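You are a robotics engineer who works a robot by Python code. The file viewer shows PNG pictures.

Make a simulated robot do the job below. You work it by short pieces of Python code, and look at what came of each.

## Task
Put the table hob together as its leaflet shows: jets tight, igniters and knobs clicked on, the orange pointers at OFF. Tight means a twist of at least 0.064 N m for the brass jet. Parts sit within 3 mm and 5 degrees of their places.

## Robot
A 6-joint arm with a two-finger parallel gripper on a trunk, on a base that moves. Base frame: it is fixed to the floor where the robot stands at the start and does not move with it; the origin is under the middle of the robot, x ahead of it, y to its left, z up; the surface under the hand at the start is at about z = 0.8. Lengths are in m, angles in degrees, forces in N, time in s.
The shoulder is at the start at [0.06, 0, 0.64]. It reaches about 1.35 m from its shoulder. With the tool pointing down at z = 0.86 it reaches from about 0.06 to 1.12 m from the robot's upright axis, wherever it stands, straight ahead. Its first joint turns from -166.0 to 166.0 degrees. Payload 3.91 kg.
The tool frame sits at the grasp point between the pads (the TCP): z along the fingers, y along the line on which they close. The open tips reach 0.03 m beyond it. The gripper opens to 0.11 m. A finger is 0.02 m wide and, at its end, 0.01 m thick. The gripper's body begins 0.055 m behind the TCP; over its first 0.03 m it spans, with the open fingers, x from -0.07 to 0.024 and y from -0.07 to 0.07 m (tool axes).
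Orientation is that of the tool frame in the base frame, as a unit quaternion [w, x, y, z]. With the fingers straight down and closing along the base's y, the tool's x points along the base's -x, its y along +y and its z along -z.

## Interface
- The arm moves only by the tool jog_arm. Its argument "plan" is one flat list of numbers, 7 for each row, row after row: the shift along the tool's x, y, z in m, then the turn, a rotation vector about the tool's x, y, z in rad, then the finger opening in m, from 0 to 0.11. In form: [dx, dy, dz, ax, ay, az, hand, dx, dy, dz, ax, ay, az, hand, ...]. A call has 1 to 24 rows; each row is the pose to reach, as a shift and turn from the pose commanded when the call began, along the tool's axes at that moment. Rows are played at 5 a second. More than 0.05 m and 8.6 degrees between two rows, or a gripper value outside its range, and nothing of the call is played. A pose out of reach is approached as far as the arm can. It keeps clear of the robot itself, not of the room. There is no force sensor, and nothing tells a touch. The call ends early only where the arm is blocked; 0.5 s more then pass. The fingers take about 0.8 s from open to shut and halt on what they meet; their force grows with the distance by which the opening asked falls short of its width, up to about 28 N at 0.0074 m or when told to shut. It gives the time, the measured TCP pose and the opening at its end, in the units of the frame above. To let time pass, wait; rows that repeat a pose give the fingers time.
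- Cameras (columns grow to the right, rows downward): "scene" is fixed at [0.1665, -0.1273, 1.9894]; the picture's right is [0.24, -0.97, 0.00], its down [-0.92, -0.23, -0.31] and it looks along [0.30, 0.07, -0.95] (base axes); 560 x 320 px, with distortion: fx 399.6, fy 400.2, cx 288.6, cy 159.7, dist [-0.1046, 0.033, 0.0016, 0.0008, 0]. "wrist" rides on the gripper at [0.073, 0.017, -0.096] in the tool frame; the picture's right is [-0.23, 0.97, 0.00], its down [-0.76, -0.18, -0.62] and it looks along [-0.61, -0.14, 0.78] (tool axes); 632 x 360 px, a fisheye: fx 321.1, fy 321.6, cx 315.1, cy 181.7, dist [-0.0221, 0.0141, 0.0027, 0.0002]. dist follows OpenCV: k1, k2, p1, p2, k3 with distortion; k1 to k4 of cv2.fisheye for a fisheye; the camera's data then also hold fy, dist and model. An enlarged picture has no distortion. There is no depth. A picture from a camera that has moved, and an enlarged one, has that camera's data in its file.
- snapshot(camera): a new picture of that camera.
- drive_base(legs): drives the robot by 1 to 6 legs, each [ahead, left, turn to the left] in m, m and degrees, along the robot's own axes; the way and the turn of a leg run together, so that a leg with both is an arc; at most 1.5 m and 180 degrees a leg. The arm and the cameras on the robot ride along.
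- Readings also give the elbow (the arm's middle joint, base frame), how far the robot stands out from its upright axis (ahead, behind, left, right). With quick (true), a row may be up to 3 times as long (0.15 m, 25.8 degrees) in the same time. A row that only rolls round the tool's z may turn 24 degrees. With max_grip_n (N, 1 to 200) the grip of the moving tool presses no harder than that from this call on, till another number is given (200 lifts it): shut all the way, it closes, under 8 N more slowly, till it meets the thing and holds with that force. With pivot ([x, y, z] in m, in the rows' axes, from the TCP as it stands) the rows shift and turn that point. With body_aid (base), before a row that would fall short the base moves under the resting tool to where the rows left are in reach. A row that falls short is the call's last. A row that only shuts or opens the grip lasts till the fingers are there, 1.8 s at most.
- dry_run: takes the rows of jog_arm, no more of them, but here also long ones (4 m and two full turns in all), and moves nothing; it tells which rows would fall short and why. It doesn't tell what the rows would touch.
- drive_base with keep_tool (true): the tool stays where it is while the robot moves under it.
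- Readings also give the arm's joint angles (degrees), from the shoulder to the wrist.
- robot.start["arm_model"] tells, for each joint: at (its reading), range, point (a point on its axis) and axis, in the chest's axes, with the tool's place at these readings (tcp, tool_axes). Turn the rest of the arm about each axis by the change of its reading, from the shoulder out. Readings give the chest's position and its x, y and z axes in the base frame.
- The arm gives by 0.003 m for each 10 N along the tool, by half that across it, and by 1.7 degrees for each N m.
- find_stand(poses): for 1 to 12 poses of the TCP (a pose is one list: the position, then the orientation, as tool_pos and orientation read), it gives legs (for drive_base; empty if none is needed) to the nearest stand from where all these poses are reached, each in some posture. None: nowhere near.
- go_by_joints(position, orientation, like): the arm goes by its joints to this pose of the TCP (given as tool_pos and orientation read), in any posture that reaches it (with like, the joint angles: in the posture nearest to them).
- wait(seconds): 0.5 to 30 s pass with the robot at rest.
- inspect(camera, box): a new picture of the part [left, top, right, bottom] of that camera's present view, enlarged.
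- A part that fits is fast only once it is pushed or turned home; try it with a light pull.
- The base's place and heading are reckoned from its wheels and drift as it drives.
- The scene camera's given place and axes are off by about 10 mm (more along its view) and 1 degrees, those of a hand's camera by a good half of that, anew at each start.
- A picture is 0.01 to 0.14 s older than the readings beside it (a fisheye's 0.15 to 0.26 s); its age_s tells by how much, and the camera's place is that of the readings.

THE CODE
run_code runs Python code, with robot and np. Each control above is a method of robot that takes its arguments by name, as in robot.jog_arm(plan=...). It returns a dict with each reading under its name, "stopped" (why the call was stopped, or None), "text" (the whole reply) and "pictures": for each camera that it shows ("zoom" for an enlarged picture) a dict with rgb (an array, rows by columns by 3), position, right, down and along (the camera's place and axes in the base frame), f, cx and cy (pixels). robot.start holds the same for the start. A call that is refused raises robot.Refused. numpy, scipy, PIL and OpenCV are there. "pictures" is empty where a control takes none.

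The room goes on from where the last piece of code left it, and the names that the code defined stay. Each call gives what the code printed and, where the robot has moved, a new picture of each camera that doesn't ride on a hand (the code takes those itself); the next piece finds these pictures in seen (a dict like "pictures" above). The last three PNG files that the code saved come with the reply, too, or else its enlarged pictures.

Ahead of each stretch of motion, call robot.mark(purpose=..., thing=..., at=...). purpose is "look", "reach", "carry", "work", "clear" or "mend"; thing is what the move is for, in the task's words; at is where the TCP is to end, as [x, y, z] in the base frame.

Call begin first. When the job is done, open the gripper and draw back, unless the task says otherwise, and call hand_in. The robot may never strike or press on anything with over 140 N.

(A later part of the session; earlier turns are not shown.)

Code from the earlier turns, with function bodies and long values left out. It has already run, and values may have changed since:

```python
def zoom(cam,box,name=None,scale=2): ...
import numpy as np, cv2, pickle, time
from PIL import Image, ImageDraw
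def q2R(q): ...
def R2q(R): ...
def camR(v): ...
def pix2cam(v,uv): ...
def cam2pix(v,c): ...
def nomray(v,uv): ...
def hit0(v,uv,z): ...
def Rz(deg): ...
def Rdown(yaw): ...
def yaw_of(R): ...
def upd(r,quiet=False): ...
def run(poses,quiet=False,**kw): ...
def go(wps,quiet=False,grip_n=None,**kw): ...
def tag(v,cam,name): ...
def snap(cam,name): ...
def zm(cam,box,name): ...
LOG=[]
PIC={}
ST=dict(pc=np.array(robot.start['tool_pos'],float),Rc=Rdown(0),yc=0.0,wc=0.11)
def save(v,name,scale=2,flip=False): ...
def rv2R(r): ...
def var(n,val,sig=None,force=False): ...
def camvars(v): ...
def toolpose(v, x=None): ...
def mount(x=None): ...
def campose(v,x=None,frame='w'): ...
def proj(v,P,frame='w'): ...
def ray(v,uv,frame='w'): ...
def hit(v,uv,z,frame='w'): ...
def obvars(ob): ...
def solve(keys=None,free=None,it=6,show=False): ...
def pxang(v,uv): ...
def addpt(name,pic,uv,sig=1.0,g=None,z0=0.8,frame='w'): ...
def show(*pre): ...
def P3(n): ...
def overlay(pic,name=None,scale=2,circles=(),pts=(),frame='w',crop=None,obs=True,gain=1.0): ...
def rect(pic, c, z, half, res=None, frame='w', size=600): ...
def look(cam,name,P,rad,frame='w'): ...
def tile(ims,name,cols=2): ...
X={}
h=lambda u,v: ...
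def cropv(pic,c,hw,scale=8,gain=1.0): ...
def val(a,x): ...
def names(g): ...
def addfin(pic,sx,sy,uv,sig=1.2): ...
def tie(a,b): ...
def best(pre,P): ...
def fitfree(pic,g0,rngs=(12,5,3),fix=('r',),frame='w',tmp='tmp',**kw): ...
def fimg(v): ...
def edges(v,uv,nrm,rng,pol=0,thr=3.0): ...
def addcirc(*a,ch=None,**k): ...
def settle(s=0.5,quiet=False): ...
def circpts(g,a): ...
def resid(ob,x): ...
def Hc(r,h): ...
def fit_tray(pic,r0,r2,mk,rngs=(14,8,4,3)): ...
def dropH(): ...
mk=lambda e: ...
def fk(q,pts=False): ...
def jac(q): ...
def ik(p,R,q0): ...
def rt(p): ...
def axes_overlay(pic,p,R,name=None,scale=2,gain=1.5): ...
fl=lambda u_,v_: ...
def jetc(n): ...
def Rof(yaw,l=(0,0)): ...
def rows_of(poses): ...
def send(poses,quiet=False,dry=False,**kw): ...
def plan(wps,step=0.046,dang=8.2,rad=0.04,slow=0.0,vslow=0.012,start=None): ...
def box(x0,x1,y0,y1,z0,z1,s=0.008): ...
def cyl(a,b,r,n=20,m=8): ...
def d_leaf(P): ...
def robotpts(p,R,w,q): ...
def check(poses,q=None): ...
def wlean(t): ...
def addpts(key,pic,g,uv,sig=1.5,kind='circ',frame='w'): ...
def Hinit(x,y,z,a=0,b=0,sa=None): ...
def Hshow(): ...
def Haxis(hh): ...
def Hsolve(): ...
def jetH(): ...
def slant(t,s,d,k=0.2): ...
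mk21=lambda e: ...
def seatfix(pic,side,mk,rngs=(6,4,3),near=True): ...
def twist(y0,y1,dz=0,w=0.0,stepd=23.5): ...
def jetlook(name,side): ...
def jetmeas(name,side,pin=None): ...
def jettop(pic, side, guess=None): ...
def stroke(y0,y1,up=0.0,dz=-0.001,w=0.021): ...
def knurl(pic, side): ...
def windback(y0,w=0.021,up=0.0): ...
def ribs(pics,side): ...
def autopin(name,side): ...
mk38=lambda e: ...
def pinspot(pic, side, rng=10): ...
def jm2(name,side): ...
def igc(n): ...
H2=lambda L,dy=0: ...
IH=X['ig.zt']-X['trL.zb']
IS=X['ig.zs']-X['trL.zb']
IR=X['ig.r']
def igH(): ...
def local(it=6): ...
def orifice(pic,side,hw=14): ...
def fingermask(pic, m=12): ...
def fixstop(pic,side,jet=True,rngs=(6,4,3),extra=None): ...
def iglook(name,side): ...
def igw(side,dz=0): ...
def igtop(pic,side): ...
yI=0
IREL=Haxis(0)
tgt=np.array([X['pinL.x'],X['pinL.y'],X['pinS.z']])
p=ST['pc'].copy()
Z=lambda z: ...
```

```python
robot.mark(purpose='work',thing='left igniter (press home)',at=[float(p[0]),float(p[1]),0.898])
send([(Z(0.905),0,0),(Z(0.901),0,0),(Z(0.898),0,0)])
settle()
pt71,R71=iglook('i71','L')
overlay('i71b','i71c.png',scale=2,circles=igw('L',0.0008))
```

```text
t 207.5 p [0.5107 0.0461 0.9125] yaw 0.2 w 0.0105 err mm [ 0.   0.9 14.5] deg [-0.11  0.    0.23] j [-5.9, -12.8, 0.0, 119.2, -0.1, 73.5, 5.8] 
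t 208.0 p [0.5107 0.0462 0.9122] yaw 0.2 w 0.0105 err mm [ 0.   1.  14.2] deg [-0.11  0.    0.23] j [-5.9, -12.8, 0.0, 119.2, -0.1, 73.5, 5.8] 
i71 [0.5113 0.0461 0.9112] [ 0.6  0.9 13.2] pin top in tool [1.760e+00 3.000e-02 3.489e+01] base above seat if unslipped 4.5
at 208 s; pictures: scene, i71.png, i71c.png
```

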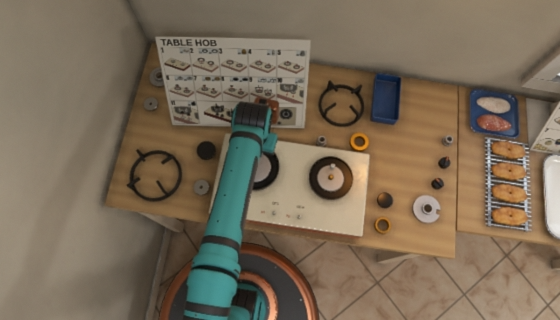

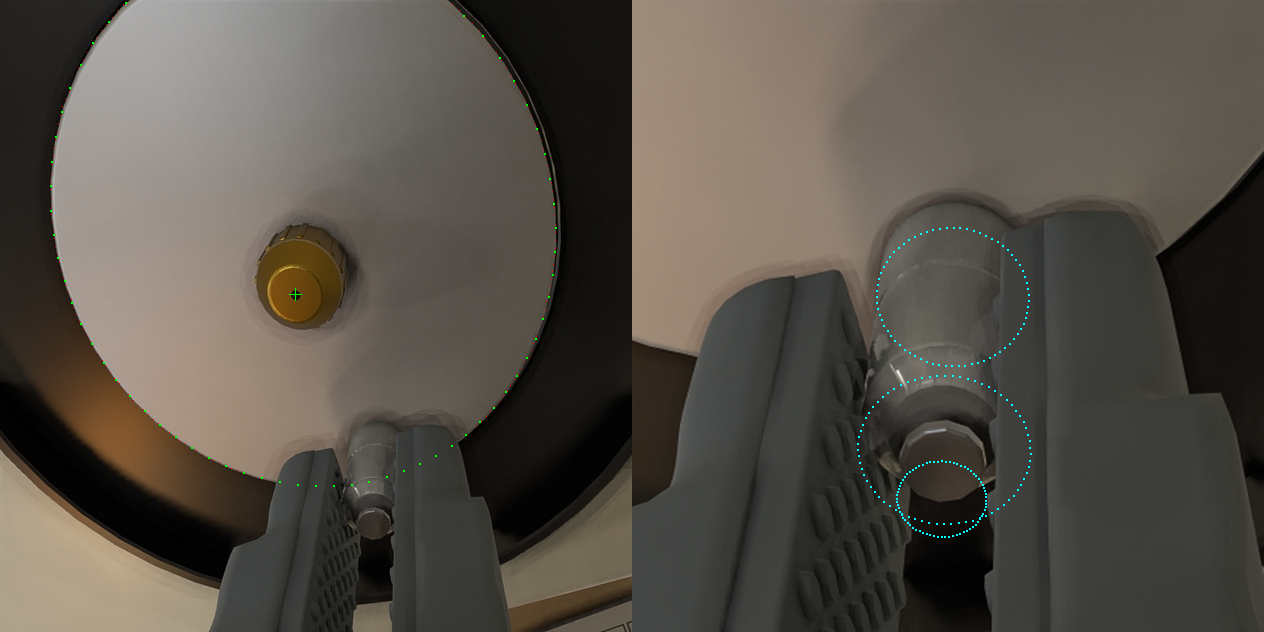

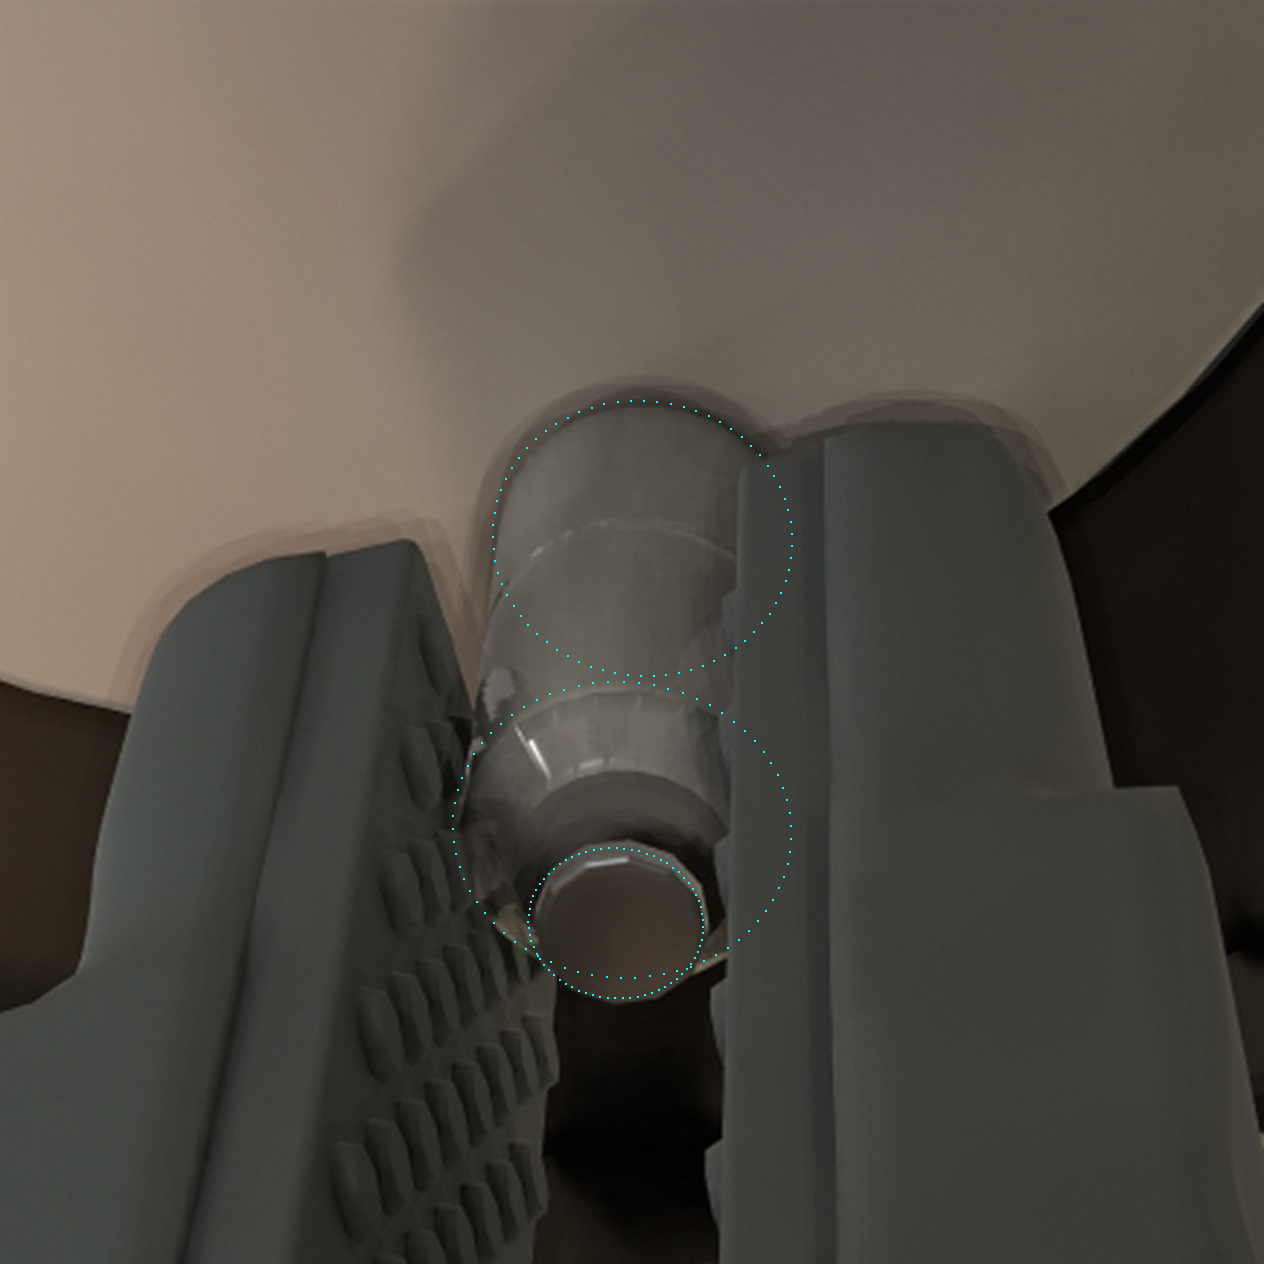

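```python
robot.mark(purpose='work',thing='left igniter (light pull)',at=[float(p[0]),float(p[1]),0.915])
send([(Z(0.9075),0,0)])
send([(Z(0.9075),0,0)],max_grip_n=1.5)
settle(1.0)
send([(Z(0.9115),0,0),(Z(0.9155),0,0)])
settle()
pt72,R72=iglook('i72','L')
overlay('i72b','i72c.png',scale=2,circles=igw('L',0.0008))
```

```text
t 208.7 p [0.5109 0.0462 0.9122] yaw 0.1 w 0.0105 err mm [0.2 1.  4.7] deg [0.   0.23 0.11] j [-5.9, -12.7, 0.0, 119.2, -0.1, 73.8, 5.8] 
t 209.6 p [0.5111 0.0461 0.9122] yaw 0.2 w 0.0117 err mm [0.4 0.9 4.7] deg [-0.23  0.34  0.23] j [-5.9, -12.7, 0.0, 119.2, -0.1, 73.8, 5.8] 
t 210.6 p [0.5111 0.0461 0.9122] yaw 0.2 w 0.0116 err mm [0.4 0.9 4.7] deg [-0.23  0.34  0.23] j [-5.9, -12.7, 0.0, 119.1, 0.0, 73.8, 5.8] 
t 211.6 p [0.5104 0.0464 0.9188] yaw 0.1 w 0.0117 err mm [-0.3  1.2  3.3] deg [0.   0.   0.11] j [-5.9, -13.0, 0.0, 118.6, 0.0, 74.3, 5.7] 
t 212.1 p [0.5104 0.0464 0.9188] yaw 0.1 w 0.0117 err mm [-0.3  1.2  3.3] deg [0.   0.   0.11] j [-5.9, -13.0, 0.0, 118.6, 0.0, 74.3, 5.7] 
i72 [0.5117 0.0459 0.9188] [1.1 0.7 3.3] pin top in tool [ 2.26  0.11 42.47] base above seat if unslipped 12.0
at 212 s; pictures: scene, i72.png, i72c.png
```

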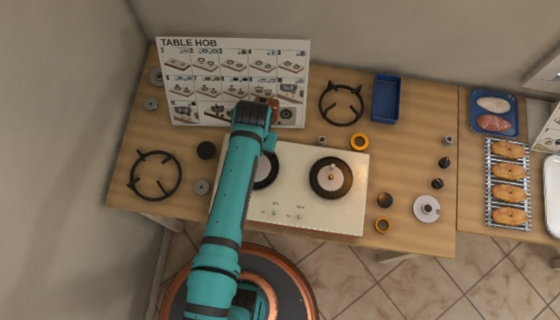

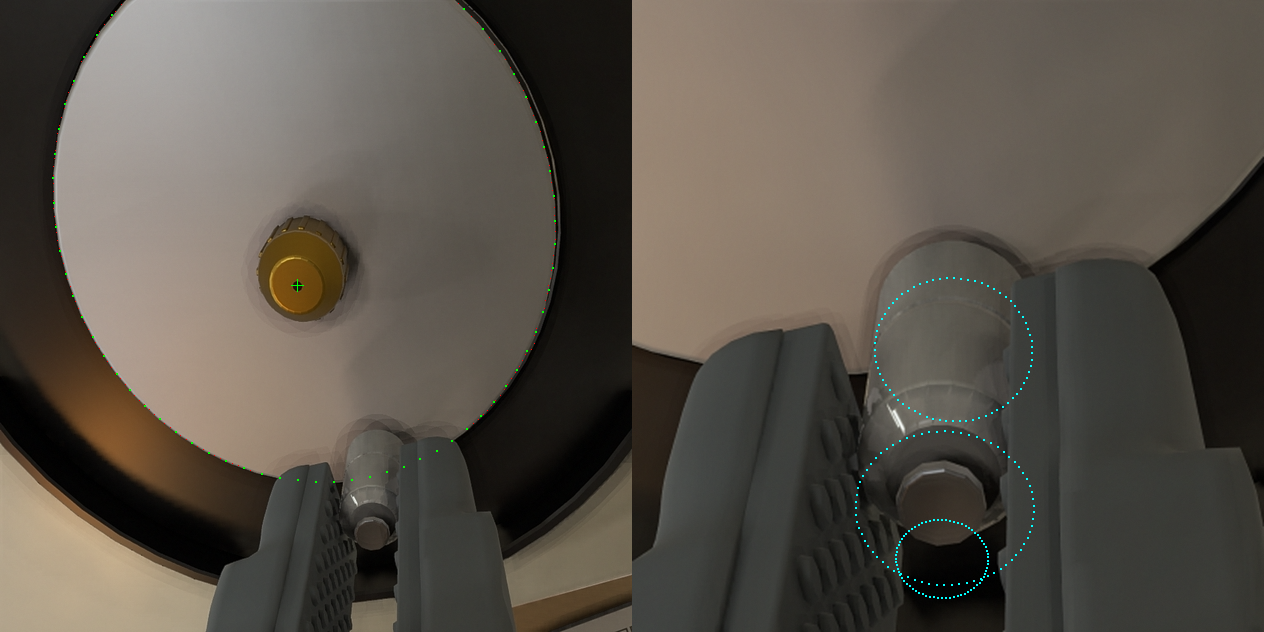

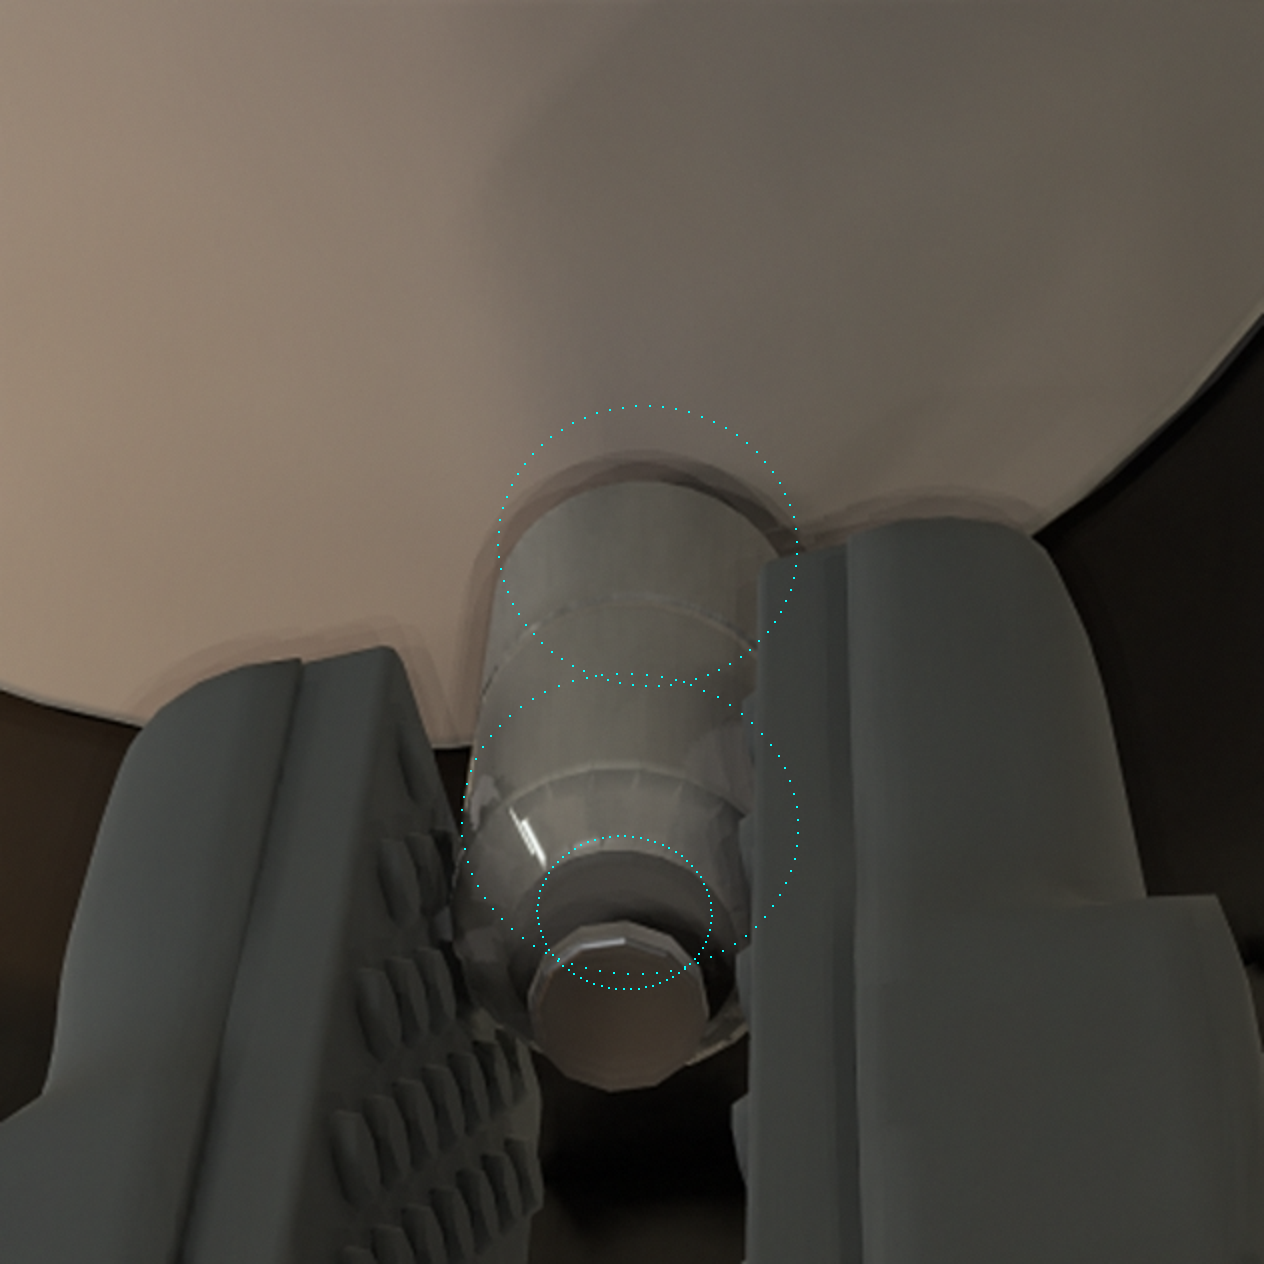

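```python
for l in LOG:
    if l['t']>128: print(l['t'],l['p'],l['pc'].round(4),'err',((l['p']-l['pc'])*1e3).round(1),'wc',l['w'],l['j'])
print([ (k,type(v)) for k,v in PIC.items()][-60:])
```

```text
27  -0.173   0.9165] err [-0.6  0.2  2.8] wc 0.0111 [20.2, -8.5, 0.0, 114.6, 0.1, 74.1, -5.1]
166.3 [ 0.5269 -0.1717  0.9073] [ 0.5265 -0.1743  0.905 ] err [0.4 2.6 2.3] wc 0.0111 [20.3, -8.3, 0.0, 115.6, 0.0, 72.9, -5.2]
167.6 [ 0.5264 -0.1735  0.9038] [ 0.5265 -0.1743  0.89  ] err [-0.1  0.8 13.8] wc 0.0113 [20.4, -8.1, 0.0, 116.1, 0.1, 72.1, -5.4]
168.1 [ 0.5264 -0.1735  0.9035] [ 0.5265 -0.1743  0.89  ] err [-0.1  0.8 13.5] wc 0.0108 [20.4, -8.1, 0.0, 116.1, 0.1, 72.1, -5.4]
168.7 [ 0.5265 -0.1735  0.9035] [ 0.5265 -0.1743  0.8995] err [-0.   0.8  4. ] wc 0.0108 [20.4, -8.2, 0.0, 116.1, 0.1, 72.3, -5.4]
169.5 [ 0.5265 -0.1734  0.9035] [ 0.5265 -0.1743  0.8995] err [-0.   0.9  4. ] wc 0.0117 [20.4, -8.2, 0.0, 116.1, -0.1, 72.2, -5.2]
170.0 [ 0.5265 -0.1734  0.9036] [ 0.5265 -0.1743  0.8995] err [-0.   0.9  4.1] wc 0.0117 [20.3, -8.3, 0.0, 116.1, -0.1, 72.2, -5.2]
171.3 [ 0.527  -0.1736  0.9102] [ 0.5265 -0.1743  0.908 ] err [0.5 0.7 2.2] wc 0.0119 [20.4, -8.4, 0.0, 115.4, 0.1, 73.0, -5.4]
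171.8 [ 0.527  -0.1737  0.9102] [ 0.5265 -0.1743  0.908 ] err [0.5 0.6 2.2] wc 0.0119 [20.5, -8.4, 0.0, 115.4, 0.1, 73.0, -5.4]
172.9 [ 0.5276 -0.1725  0.9127] [ 0.5265 -0.1743  0.912 ] err [1.1 1.8 0.7] wc 0.0116 [20.5, -8.5, 0.0, 115.2, 0.2, 73.3, -5.4]
173.4 [ 0.5276 -0.1725  0.913 ] [ 0.5265 -0.1743  0.912 ] err [1.1 1.8 1. ] wc 0.0116 [20.5, -8.5, 0.0, 115.1, 0.2, 73.3, -5.4]
174.0 [ 0.5269 -0.1742  0.9143] [ 0.5265 -0.1743  0.912 ] err [0.4 0.1 2.3] wc 0.0217 [20.5, -8.5, 0.0, 115.0, 0.2, 73.4, -5.5]
177.3 [0.3146 0.1748 0.8693] [0.3163 0.1757 0.864 ] err [-1.7 -0.9  5.3] wc 0.0248 [-34.6, -27.0, 0.0, 133.9, 0.1, 73.0, 34.5]
177.8 [0.3146 0.1748 0.8693] [0.3163 0.1757 0.864 ] err [-1.7 -0.9  5.3] wc 0.0248 [-34.6, -27.0, 0.0, 133.9, 0.1, 73.0, 34.5]
179.2 [0.3175 0.177  0.8397] [0.3166 0.1752 0.8349] err [0.9 1.8 4.8] wc 0.0197 [-34.5, -25.9, 0.0, 136.4, 0.1, 69.6, 34.3]
180.1 [0.3167 0.1754 0.8399] [0.3166 0.1752 0.8349] err [0.1 0.2 5. ] wc 0.0113 [-34.4, -25.9, 0.0, 136.4, 0.2, 69.6, 34.2]
180.6 [0.3164 0.1751 0.8401] [0.3166 0.1752 0.8349] err [-0.2 -0.1  5.2] wc 0.0112 [-34.4, -25.9, 0.0, 136.5, 0.2, 69.6, 34.2]
183.3 [0.5083 0.0498 0.9225] [0.5091 0.0472 0.9189] err [-0.8  2.6  3.6] wc 0.0112 [-6.4, -13.1, 0.0, 118.3, 0.1, 75.0, 6.2]
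183.8 [0.5083 0.0498 0.9224] [0.5091 0.0472 0.9189] err [-0.8  2.6  3.5] wc 0.0112 [-6.3, -13.1, 0.0, 118.3, 0.1, 74.9, 6.2]
184.6 [0.5092 0.0445 0.9191] [0.5098 0.0438 0.9159] err [-0.6  0.7  3.2] wc 0.0112 [-5.8, -13.1, 0.0, 118.7, 0.1, 74.6, 5.6]
185.1 [0.5092 0.0444 0.9188] [0.5098 0.0438 0.9159] err [-0.6  0.6  2.9] wc 0.0112 [-5.8, -13.1, 0.0, 118.7, 0.1, 74.5, 5.6]
186.3 [0.5098 0.0468 0.9112] [0.5107 0.0452 0.9079] err [-0.9  1.6  3.3] wc 0.0112 [-5.9, -12.8, 0.0, 119.4, 0.1, 73.6, 5.7]
187.6 [0.5103 0.0475 0.9015] [0.5107 0.0452 0.8925] err [-0.4  2.3  9. ] wc 0.0116 [-5.8, -12.6, 0.0, 120.1, 0.1, 72.6, 5.6]
188.1 [0.5104 0.0474 0.901 ] [0.5107 0.0452 0.8925] err [-0.3  2.2  8.5] wc 0.0115 [-5.8, -12.6, 0.0, 120.1, 0.1, 72.6, 5.6]
188.6 [0.5104 0.0475 0.901 ] [0.5107 0.0452 0.8975] err [-0.3  2.3  3.5] wc 0.0112 [-5.8, -12.6, 0.0, 120.2, 0.1, 72.7, 5.6]
189.1 [0.5104 0.0474 0.901 ] [0.5107 0.0452 0.8975] err [-0.3  2.2  3.5] wc 0.0114 [-5.8, -12.6, 0.0, 120.2, 0.1, 72.7, 5.6]
190.3 [0.5097 0.0464 0.911 ] [0.5107 0.0452 0.908 ] err [-1.   1.2  3. ] wc 0.0119 [-5.9, -13.0, 0.0, 119.4, 0.2, 73.4, 5.7]
190.8 [0.5096 0.0464 0.9109] [0.5107 0.0452 0.908 ] err [-1.1  1.2  2.9] wc 0.0119 [-5.9, -13.0, 0.0, 119.4, 0.2, 73.4, 5.7]
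191.8 [0.5091 0.0464 0.9142] [0.5107 0.0452 0.9125] err [-1.6  1.2  1.7] wc 0.0112 [-5.8, -13.0, 0.0, 119.1, 0.2, 73.8, 5.6]
192.3 [0.5092 0.0463 0.9144] [0.5107 0.0452 0.9125] err [-1.5  1.1  1.9] wc 0.0112 [-5.8, -13.0, 0.0, 119.1, 0.2, 73.8, 5.6]
193.5 [0.5102 0.0465 0.9031] [0.5107 0.0452 0.897 ] err [-0.5  1.3  6.1] wc 0.0112 [-5.8, -12.7, 0.0, 120.1, 0.2, 72.7, 5.5]
195.5 [0.5096 0.0463 0.9261] [0.5107 0.0452 0.9232] err [-1.1  1.1  2.9] wc 0.0159 [-5.8, -13.1, 0.0, 117.9, 0.2, 75.3, 5.6]
196.1 [0.5095 0.046  0.926 ] [0.5107 0.0452 0.9232] err [-1.2  0.8  2.8] wc 0.0 [-5.8, -13.1, 0.0, 117.9, 0.2, 75.4, 5.6]
196.6 [0.5095 0.046  0.926 ] [0.5107 0.0452 0.9232] err [-1.2  0.8  2.8] wc 0.0 [-5.8, -13.1, 0.0, 117.9, 0.2, 75.4, 5.6]
197.7 [0.5093 0.0465 0.9229] [0.5107 0.0452 0.9095] err [-1.4  1.3 13.4] wc 0.0 [-5.8, -13.0, 0.0, 118.1, 0.2, 74.9, 5.5]
198.2 [0.5093 0.0464 0.9229] [0.5107 0.0452 0.9095] err [-1.4  1.2 13.4] wc 0.0 [-5.8, -13.0, 0.0, 118.1, 0.3, 74.9, 5.5]
200.0 [0.5098 0.048  0.9117] [0.5107 0.0452 0.9085] err [-0.9  2.8  3.2] wc 0.0159 [-6.1, -13.0, 0.0, 119.4, -0.2, 73.3, 6.0]
201.5 [0.5098 0.0478 0.9119] [0.5107 0.0452 0.9085] err [-0.9  2.6  3.4] wc 0.0114 [-6.1, -13.0, 0.0, 119.4, -0.3, 73.4, 6.0]
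202.8 [0.5108 0.047  0.9193] [0.5107 0.0452 0.9165] err [0.1 1.8 2.8] wc 0.0116 [-6.0, -13.0, 0.0, 118.5, -0.2, 74.5, 5.9]
203.3 [0.5108 0.0469 0.9193] [0.5107 0.0452 0.9165] err [0.1 1.7 2.8] wc 0.0116 [-6.0, -13.0, 0.0, 118.5, -0.2, 74.5, 5.9]
204.4 [0.5101 0.0461 0.9283] [0.5107 0.0452 0.9255] err [-0.6  0.9  2.8] wc 0.0105 [-6.1, -13.1, 0.0, 117.7, -0.2, 75.5, 6.0]
204.9 [0.5101 0.0462 0.9283] [0.5107 0.0452 0.9255] err [-0.6  1.   2.8] wc 0.0105 [-6.1, -13.1, 0.0, 117.7, -0.2, 75.5, 6.0]
206.0 [0.5101 0.0459 0.9146] [0.5107 0.0452 0.909 ] err [-0.6  0.7  5.6] wc 0.0105 [-5.9, -12.9, 0.0, 119.0, -0.2, 73.9, 5.8]
206.5 [0.51   0.046  0.9143] [0.5107 0.0452 0.909 ] err [-0.7  0.8  5.3] wc 0.0105 [-5.9, -12.9, 0.0, 119.1, -0.1, 73.9, 5.8]
207.5 [0.5107 0.0461 0.9125] [0.5107 0.0452 0.898 ] err [ 0.   0.9 14.5] wc 0.0105 [-5.9, -12.8, 0.0, 119.2, -0.1, 73.5, 5.8]
208.0 [0.5107 0.0462 0.9122] [0.5107 0.0452 0.898 ] err [ 0.   1.  14.2] wc 0.0105 [-5.9, -12.8, 0.0, 119.2, -0.1, 73.5, 5.8]
208.7 [0.5109 0.0462 0.9122] [0.5107 0.0452 0.9075] err [0.2 1.  4.7] wc 0.0105 [-5.9, -12.7, 0.0, 119.2, -0.1, 73.8, 5.8]
209.6 [0.5111 0.0461 0.9122] [0.5107 0.0452 0.9075] err [0.4 0.9 4.7] wc 0.0117 [-5.9, -12.7, 0.0, 119.2, -0.1, 73.8, 5.8]
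210.6 [0.5111 0.0461 0.9122] [0.5107 0.0452 0.9075] err [0.4 0.9 4.7] wc 0.0116 [-5.9, -12.7, 0.0, 119.1, 0.0, 73.8, 5.8]
211.6 [0.5104 0.0464 0.9188] [0.5107 0.0452 0.9155] err [-0.3  1.2  3.3] wc 0.0117 [-5.9, -13.0, 0.0, 118.6, 0.0, 74.3, 5.7]
212.1 [0.5104 0.0464 0.9188] [0.5107 0.0452 0.9155] err [-0.3  1.2  3.3] wc 0.0117 [-5.9, -13.0, 0.0, 118.6, 0.0, 74.3, 5.7]
[('full115', <class 'dict'>), ('w54a', <class 'dict'>), ('w54b', <class 'dict'>), ('full117', <class 'dict'>), ('w55a', <class 'dict'>), ('w55b', <class 'dict'>), ('full120', <class 'dict'>), ('w56a', <class 'dict'>), ('w56b', <class 'dict'>), ('full125', <class 'dict'>), ('w57a', <class 'dict'>), ('w57b', <class 'dict'>), ('full127', <class 'dict'>), ('w58a', <class 'dict'>), ('w58b', <class 'dict'>), ('full130', <class 'dict'>), ('w59a', <class 'dict'>), ('sIS', <class 'dict'>), ('full133', <class 'dict'>), ('w60a', <class 'dict'>), ('full135', <class 'dict'>), ('w61a', <class 'dict'>), ('w61b', <class 'dict'>), ('w61c', <class 'dict'>), ('full137', <class 'dict'>), ('w62a', <class 'dict'>), ('w62b', <class 'dict'>), ('full140', <class 'dict'>), ('w63a', <class 'dict'>), ('w63b', <class 'dict'>), ('full144', <class 'dict'>), ('w64a', <class 'dict'>), ('w64b', <class 'dict'>), ('full146', <class 'dict'>), ('w65a', <class 'dict'>), ('w65b', <class 'dict'>), ('full150', <class 'dict'>), ('w66a', <class 'dict'>), ('w66b', <class 'dict'>), ('full152', <class 'dict'>), ('w67a', <class 'dict'>), ('w67b', <class 'dict'>), ('full156', <class 'dict'>), ('w68a', <class 'dict'>), ('w68b', <class 'dict'>), ('full158', <class 'dict'>), ('w69a', <class 'dict'>), ('w69b', <class 'dict'>), ('w69c', <class 'dict'>), ('i2qa', <class 'dict'>), ('i2qb', <class 'dict'>), ('full160', <class 'dict'>), ('i70a', <class 'dict'>),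 ('i70b', <class 'dict'>), ('full162', <class 'dict'>), ('i71a', <class 'dict'>), ('i71b', <class 'dict'>), ('full167', <class 'dict'>), ('i72a', <class 'dict'>), ('i72b', <class 'dict'>)]
at 212 s; pictures: none, as the robot has not moved
```

```python
for l in LOG:
    if 140<l['t']<168: print(l['t'],l['p'],l['pc'].round(4),'err',((l['p']-l['pc'])*1e3).round(1),'w',l['w'])
print(X['pinS.z'],X['seat.z'],IH,IS,IR,IREL)
```

```text
142.7 [ 0.4982 -0.1754  0.9017] [ 0.4981 -0.1767  0.8987] err [0.1 1.3 3. ] w 0.0214
145.6 [ 0.497  -0.1773  0.9021] [ 0.4981 -0.1767  0.8983] err [-1.1 -0.6  3.8] w 0.0133
146.1 [ 0.497  -0.1773  0.9021] [ 0.4981 -0.1767  0.8983] err [-1.1 -0.6  3.8] w 0.0132
147.0 [ 0.4965 -0.1767  0.9023] [ 0.4981 -0.1767  0.8983] err [-1.6  0.   4. ] w 0.0135
147.5 [ 0.4965 -0.1767  0.9023] [ 0.4981 -0.1767  0.8983] err [-1.6  0.   4. ] w 0.0135
148.0 [ 0.4977 -0.1752  0.9014] [ 0.4981 -0.1767  0.8983] err [-0.4  1.5  3.1] w 0.0223
150.8 [ 0.4142 -0.4895  0.8658] [ 0.4159 -0.4906  0.8634] err [-1.7  1.1  2.4] w 0.0253
151.3 [ 0.4142 -0.4895  0.8657] [ 0.4159 -0.4906  0.8634] err [-1.7  1.1  2.3] w 0.0253
152.4 [ 0.4156 -0.4887  0.8386] [ 0.4158 -0.4902  0.8359] err [-0.2  1.5  2.7] w 0.0199
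153.5 [ 0.4155 -0.4888  0.8385] [ 0.4158 -0.4902  0.8359] err [-0.3  1.4  2.6] w 0.0113
154.0 [ 0.4156 -0.4888  0.8387] [ 0.4158 -0.4902  0.8359] err [-0.2  1.4  2.8] w 0.0113
157.0 [ 0.5251 -0.1714  0.9227] [ 0.5262 -0.1723  0.9175] err [-1.1  0.9  5.2] w 0.0113
157.5 [ 0.5254 -0.1713  0.9226] [ 0.5262 -0.1723  0.9175] err [-0.8  1.   5.1] w 0.0113
159.0 [ 0.5269 -0.172   0.9086] [ 0.527  -0.173   0.9055] err [-0.1  1.   3.1] w 0.0113
159.5 [ 0.527  -0.1719  0.9085] [ 0.527  -0.173   0.9055] err [-0.   1.1  3. ] w 0.0113
160.4 [ 0.5258 -0.1726  0.9047] [ 0.527  -0.173   0.8955] err [-1.2  0.4  9.2] w 0.0113
160.9 [ 0.5258 -0.1725  0.9043] [ 0.527  -0.173   0.8955] err [-1.2  0.5  8.8] w 0.0112
161.6 [ 0.5259 -0.1725  0.9043] [ 0.527  -0.173   0.9015] err [-1.1  0.5  2.8] w 0.0113
162.7 [ 0.5261 -0.1712  0.9103] [ 0.527  -0.173   0.9085] err [-0.9  1.8  1.8] w 0.0116
163.2 [ 0.5262 -0.1712  0.9105] [ 0.527  -0.173   0.9085] err [-0.8  1.8  2. ] w 0.0116
164.3 [ 0.5263 -0.1727  0.9192] [ 0.527  -0.173   0.9165] err [-0.7  0.3  2.7] w 0.0111
164.8 [ 0.5264 -0.1728  0.9193] [ 0.527  -0.173   0.9165] err [-0.6  0.2  2.8] w 0.0111
166.3 [ 0.5269 -0.1717  0.9073] [ 0.5265 -0.1743  0.905 ] err [0.4 2.6 2.3] w 0.0111
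167.6 [ 0.5264 -0.1735  0.9038] [ 0.5265 -0.1743  0.89  ] err [-0.1  0.8 13.8] w 0.0113
0.8763253427019893 0.8672237039661448 0.02925147327225397 0.023130162730810366 0.0060042309530615465 [ 1.12972048e-03 -1.77733717e-05  3.95275719e-02]
at 212 s; pictures: none, as the robot has not moved
```

```python
print(PIC['w56b'].keys())
for k in PIC:
    if k[0] in 'wi' and k[-1] in 'bc' and (k[1:3].isdigit() and int(k[1:3])>=50):
        v=PIC[k]; print(k,v.get('t'),np.round(toolpose(v)[0],4), v['rgb'].shape)
```

```text
dict_keys(['position', 'right', 'down', 'along', 'f', 'cx', 'cy', 'age_s', 'rgb', 'cam', 'p', 'R', 'pc', 'Rc', 'w', 'stop', 'name', 'Rt', 'pt'])
w51b None [ 0.5259 -0.1725  0.9215] (632, 632, 3)
w52b None [ 0.5271 -0.1728  0.908 ] (632, 632, 3)
w53b None [ 0.5266 -0.1732  0.9045] (632, 632, 3)
w54b None [ 0.5272 -0.1721  0.91  ] (632, 632, 3)
w55b None [ 0.5278 -0.1721  0.9185] (632, 632, 3)
w56b None [ 0.5269 -0.1734  0.9019] (632, 632, 3)
w57b None [ 0.5274 -0.1736  0.9105] (632, 632, 3)
w58b None [ 0.5274 -0.1736  0.9135] (632, 632, 3)
w61b None [0.51   0.0498 0.9218] (632, 632, 3)
w61c None [0.51   0.0498 0.9218] (632, 632, 3)
w62b None [0.5098 0.0453 0.9181] (632, 632, 3)
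w63b None [0.5108 0.0461 0.9012] (632, 632, 3)
w64b None [0.5108 0.0465 0.9106] (632, 632, 3)
w65b None [0.5107 0.0462 0.9142] (632, 632, 3)
w66b None [0.511  0.0462 0.9253] (632, 632, 3)
w67b None [0.5112 0.046  0.9235] (632, 632, 3)
w68b None [0.5118 0.0463 0.9192] (632, 632, 3)
w69b None [0.5116 0.0469 0.928 ] (632, 632, 3)
w69c None [0.5116 0.0469 0.928 ] (632, 632, 3)
i70b None [0.5111 0.0461 0.9134] (632, 632, 3)
i71b None [0.5113 0.0461 0.9112] (632, 632, 3)
i72b None [0.5117 0.0459 0.9188] (632, 632, 3)
at 212 s; pictures: none, as the robot has not moved
```

```python
ims=[]
for k,s in (('w53b','S'),('w56b','S'),('w58b','S'),('w63b','L'),('i70b','L'),('i71b','L')):
    im=overlay(k,scale=2,circles=igw(s,0.0008),obs=False,gain=1.5)
    im=im if isinstance(im,Image.Image) else Image.fromarray(im)
    c=im.crop((380,300,900,1100)); ImageDraw.Draw(c).text((5,5),k,fill=(255,255,0)); ims.append(c)
W=Image.new('RGB',(520*3,800)); [W.paste(c,(520*i,0)) for i,c in enumerate(ims[:3])]; W.save('cmpS.png')
W=Image.new('RGB',(520*3,800)); [W.paste(c,(520*i,0)) for i,c in enumerate(ims[3:])]; W.save('cmpL.png')
```

```text
at 212 s; pictures: cmpS.png, cmpL.png
```

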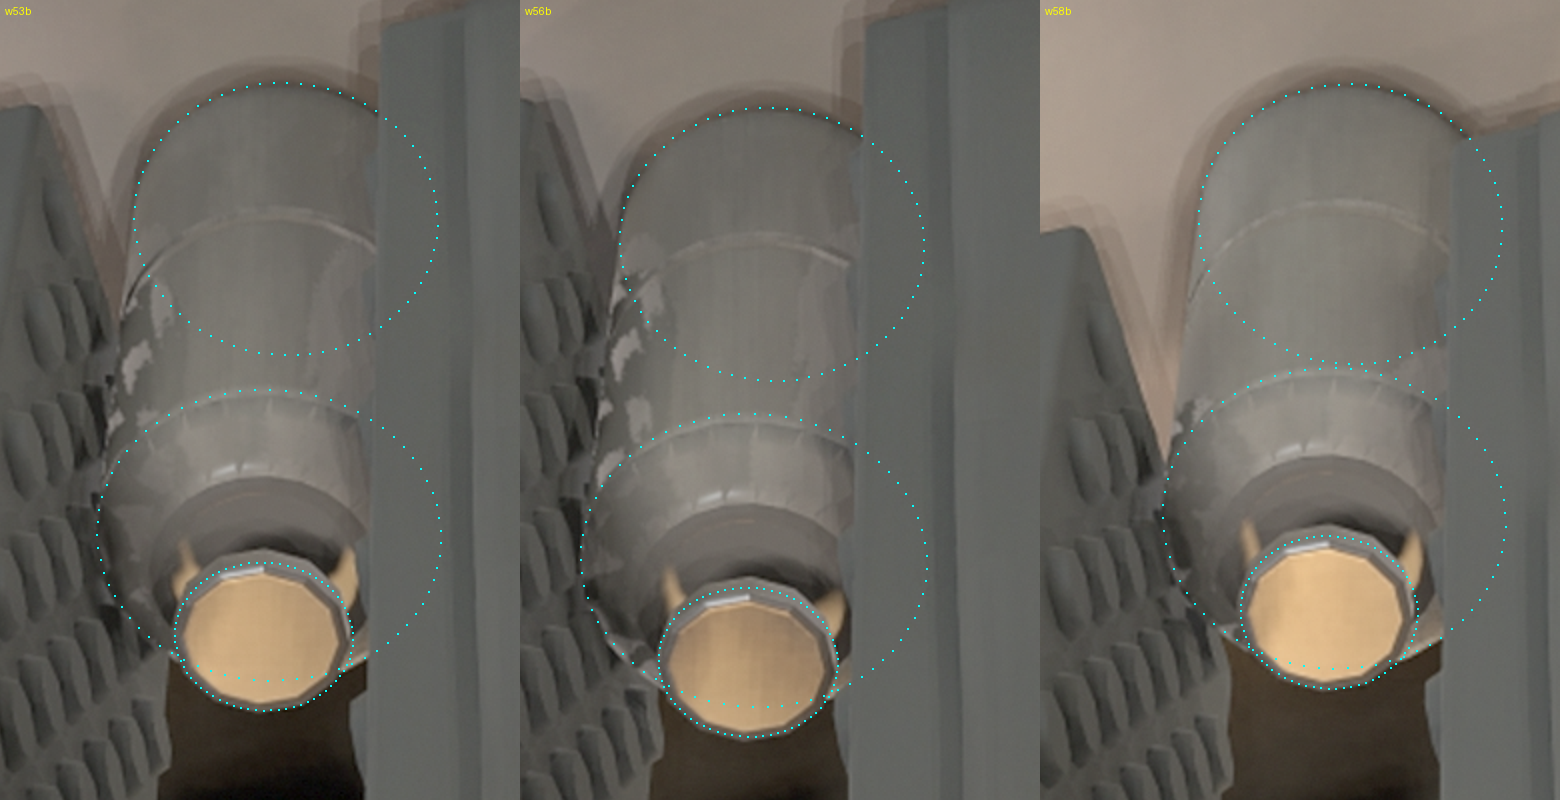

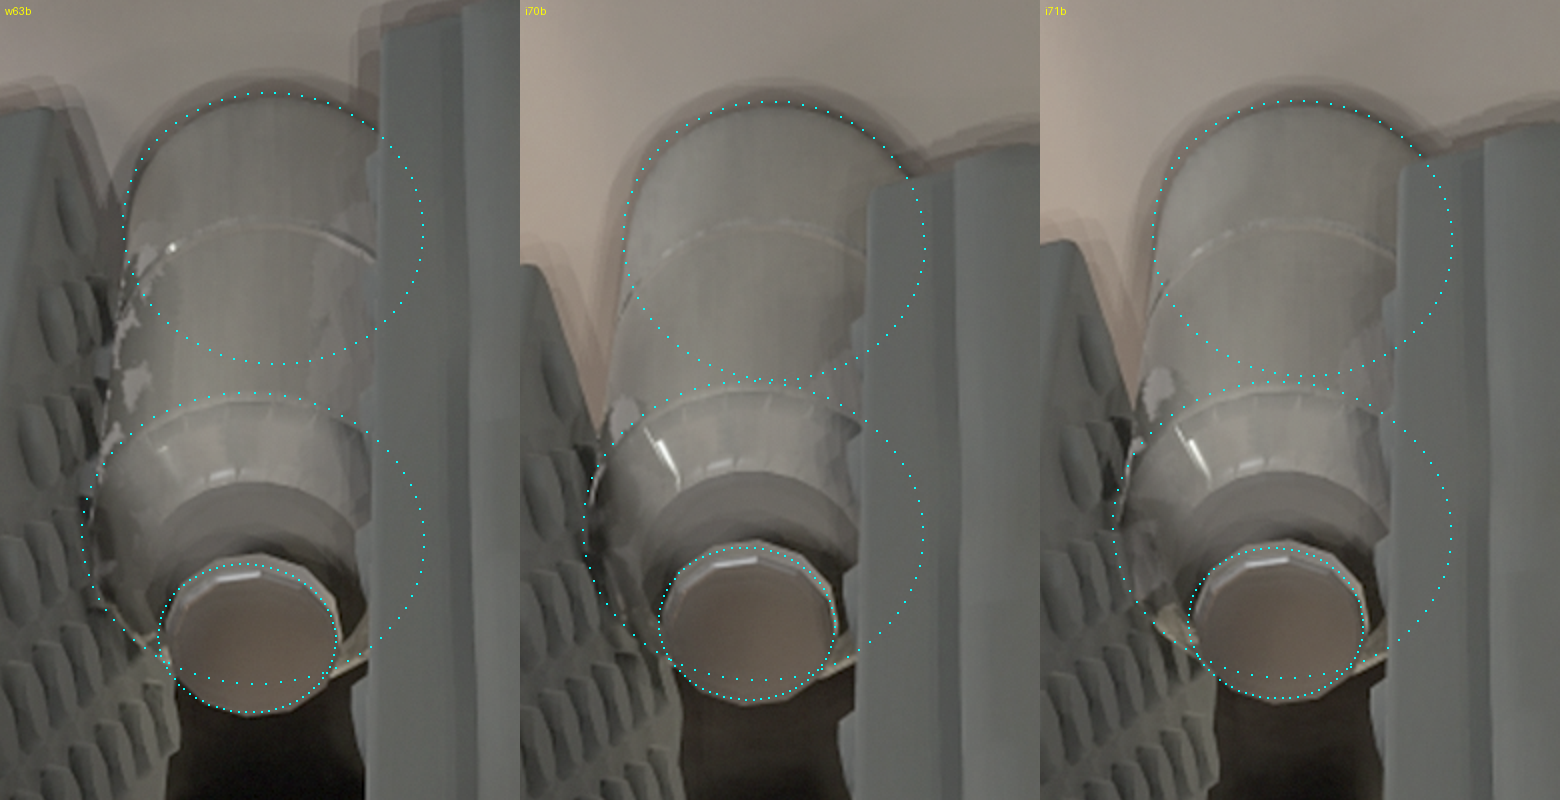

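```python
robot.mark(purpose='mend',thing='left igniter (lift clear, set on again)',at=[float(p[0]),float(p[1]),0.921])
send([(Z(0.9155),0,0)],max_grip_n=200)
send([(Z(0.925),0,0),(Z(0.942),0,0),(Z(0.954),0,0),(Z(0.954),0,0),(Z(0.942),0,0),(Z(0.929),0,0),(Z(0.922),0,0)])
settle()
pt73,R73=iglook('i73','L')
overlay('i73b','i73c.png',scale=2,circles=igw('L',0.0008+pt73[2]-0.9122))
```

```text
t 212.6 p [0.5103 0.0463 0.9188] yaw 0.1 w 0.0109 err mm [-0.4  1.1  3.3] deg [0.   0.   0.11] j [-5.8, -13.0, 0.0, 118.6, 0.0, 74.3, 5.7] 
t 214.6 p [0.5111 0.045  0.9256] yaw 0.1 w 0.0109 err mm [ 0.4 -0.2  3.6] deg [0.   0.   0.11] j [-5.8, -13.1, 0.0, 118.0, 0.0, 75.0, 5.6] 
t 215.1 p [0.5112 0.045  0.9256] yaw 0.1 w 0.0109 err mm [ 0.5 -0.2  3.6] deg [0.   0.   0.11] j [-5.8, -13.1, 0.0, 118.0, 0.0, 75.0, 5.6] 
i73 [0.5118 0.0453 0.9249] [1.1 0.1 2.9] pin top in tool [ 2.3   0.82 48.61] base above seat if unslipped 18.2
at 215 s; pictures: scene, i73.png, i73c.png
```

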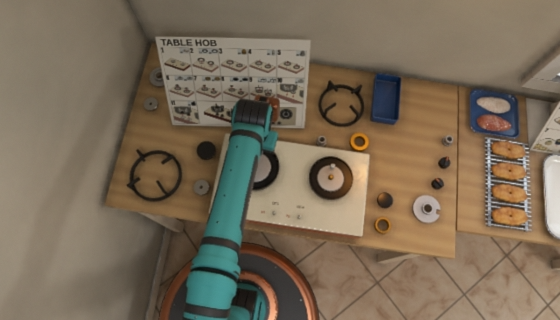

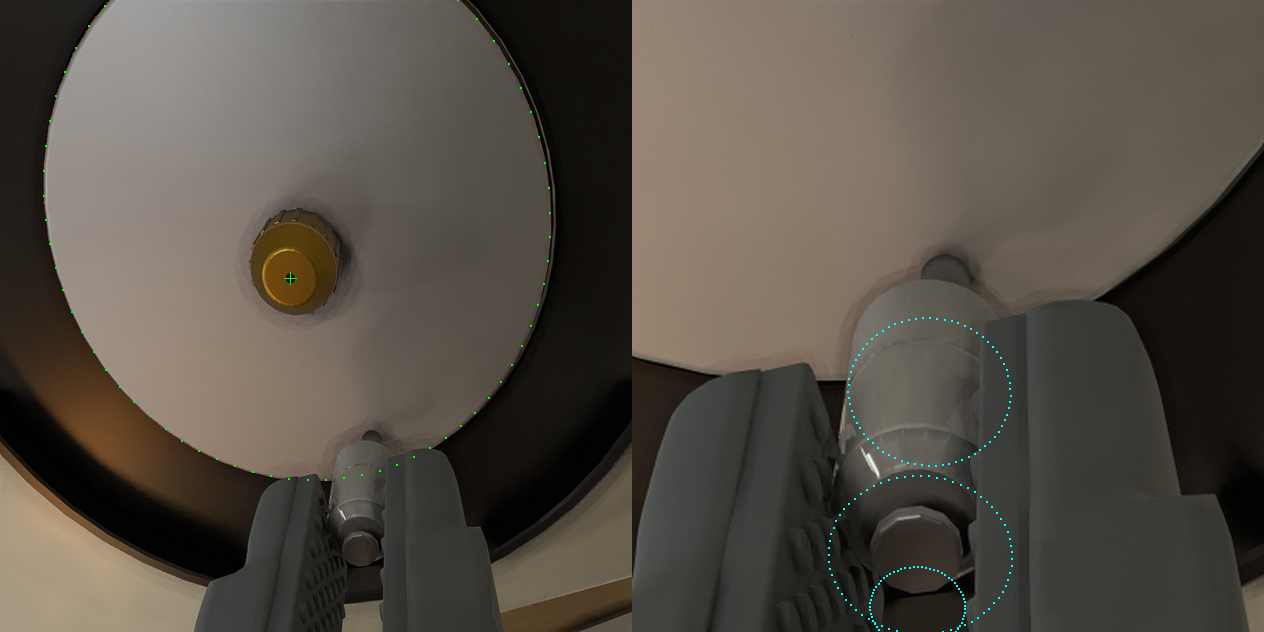

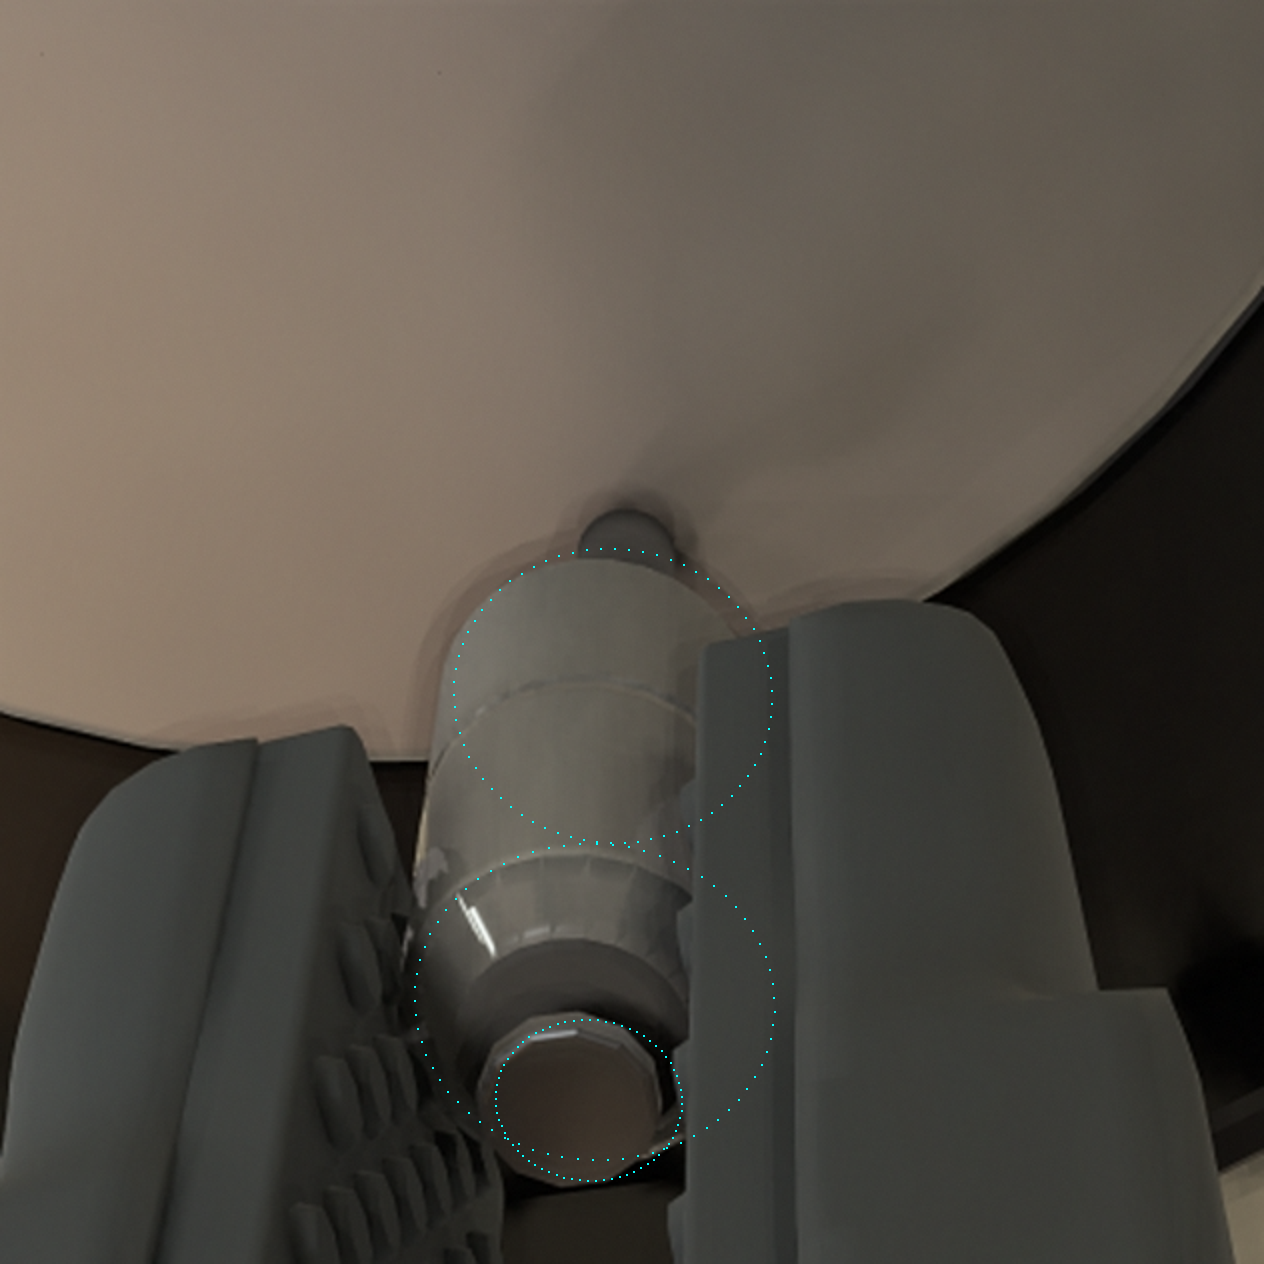

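```python
p=ST['pc'].copy()+[0,0.0003,0]; Z=lambda z:np.r_[p[:2],z]
robot.mark(purpose='work',thing='left igniter (press home)',at=[float(p[0]),float(p[1]),0.894])
send([(Z(0.917),0,0),(Z(0.9125),0,0),(Z(0.909),0,0)])
if ST['p'][2]<0.9155:
    send([(Z(0.904),0,0),(Z(0.899),0,0),(Z(0.894),0,0)])
settle()
pt74,R74=iglook('i74','L')
overlay('i74b','i74c.png',scale=2,circles=igw('L',0.0008))
```

```text
t 216.0 p [0.5106 0.0475 0.9129] yaw 0.1 w 0.0109 err mm [-0.1  2.   3.9] deg [0.   0.   0.11] j [-6.0, -12.9, 0.0, 119.1, -0.1, 73.7, 5.8] 
t 217.0 p [0.511  0.0463 0.9088] yaw 0.2 w 0.011 err mm [ 0.3  0.8 14.8] deg [ 0.   -0.23  0.23] j [-5.9, -12.7, 0.0, 119.5, 0.0, 73.0, 5.7] 
t 217.5 p [0.511  0.0463 0.9088] yaw 0.2 w 0.0109 err mm [ 0.3  0.8 14.8] deg [ 0.   -0.23  0.23] j [-5.9, -12.7, 0.0, 119.5, 0.0, 73.0, 5.7] 
i74 [0.5117 0.0461 0.9086] [ 1.1  0.6 14.6] pin top in tool [ 2.34  0.   32.29] base above seat if unslipped 1.9
at 217 s; pictures: scene, i74.png, i74c.png
```

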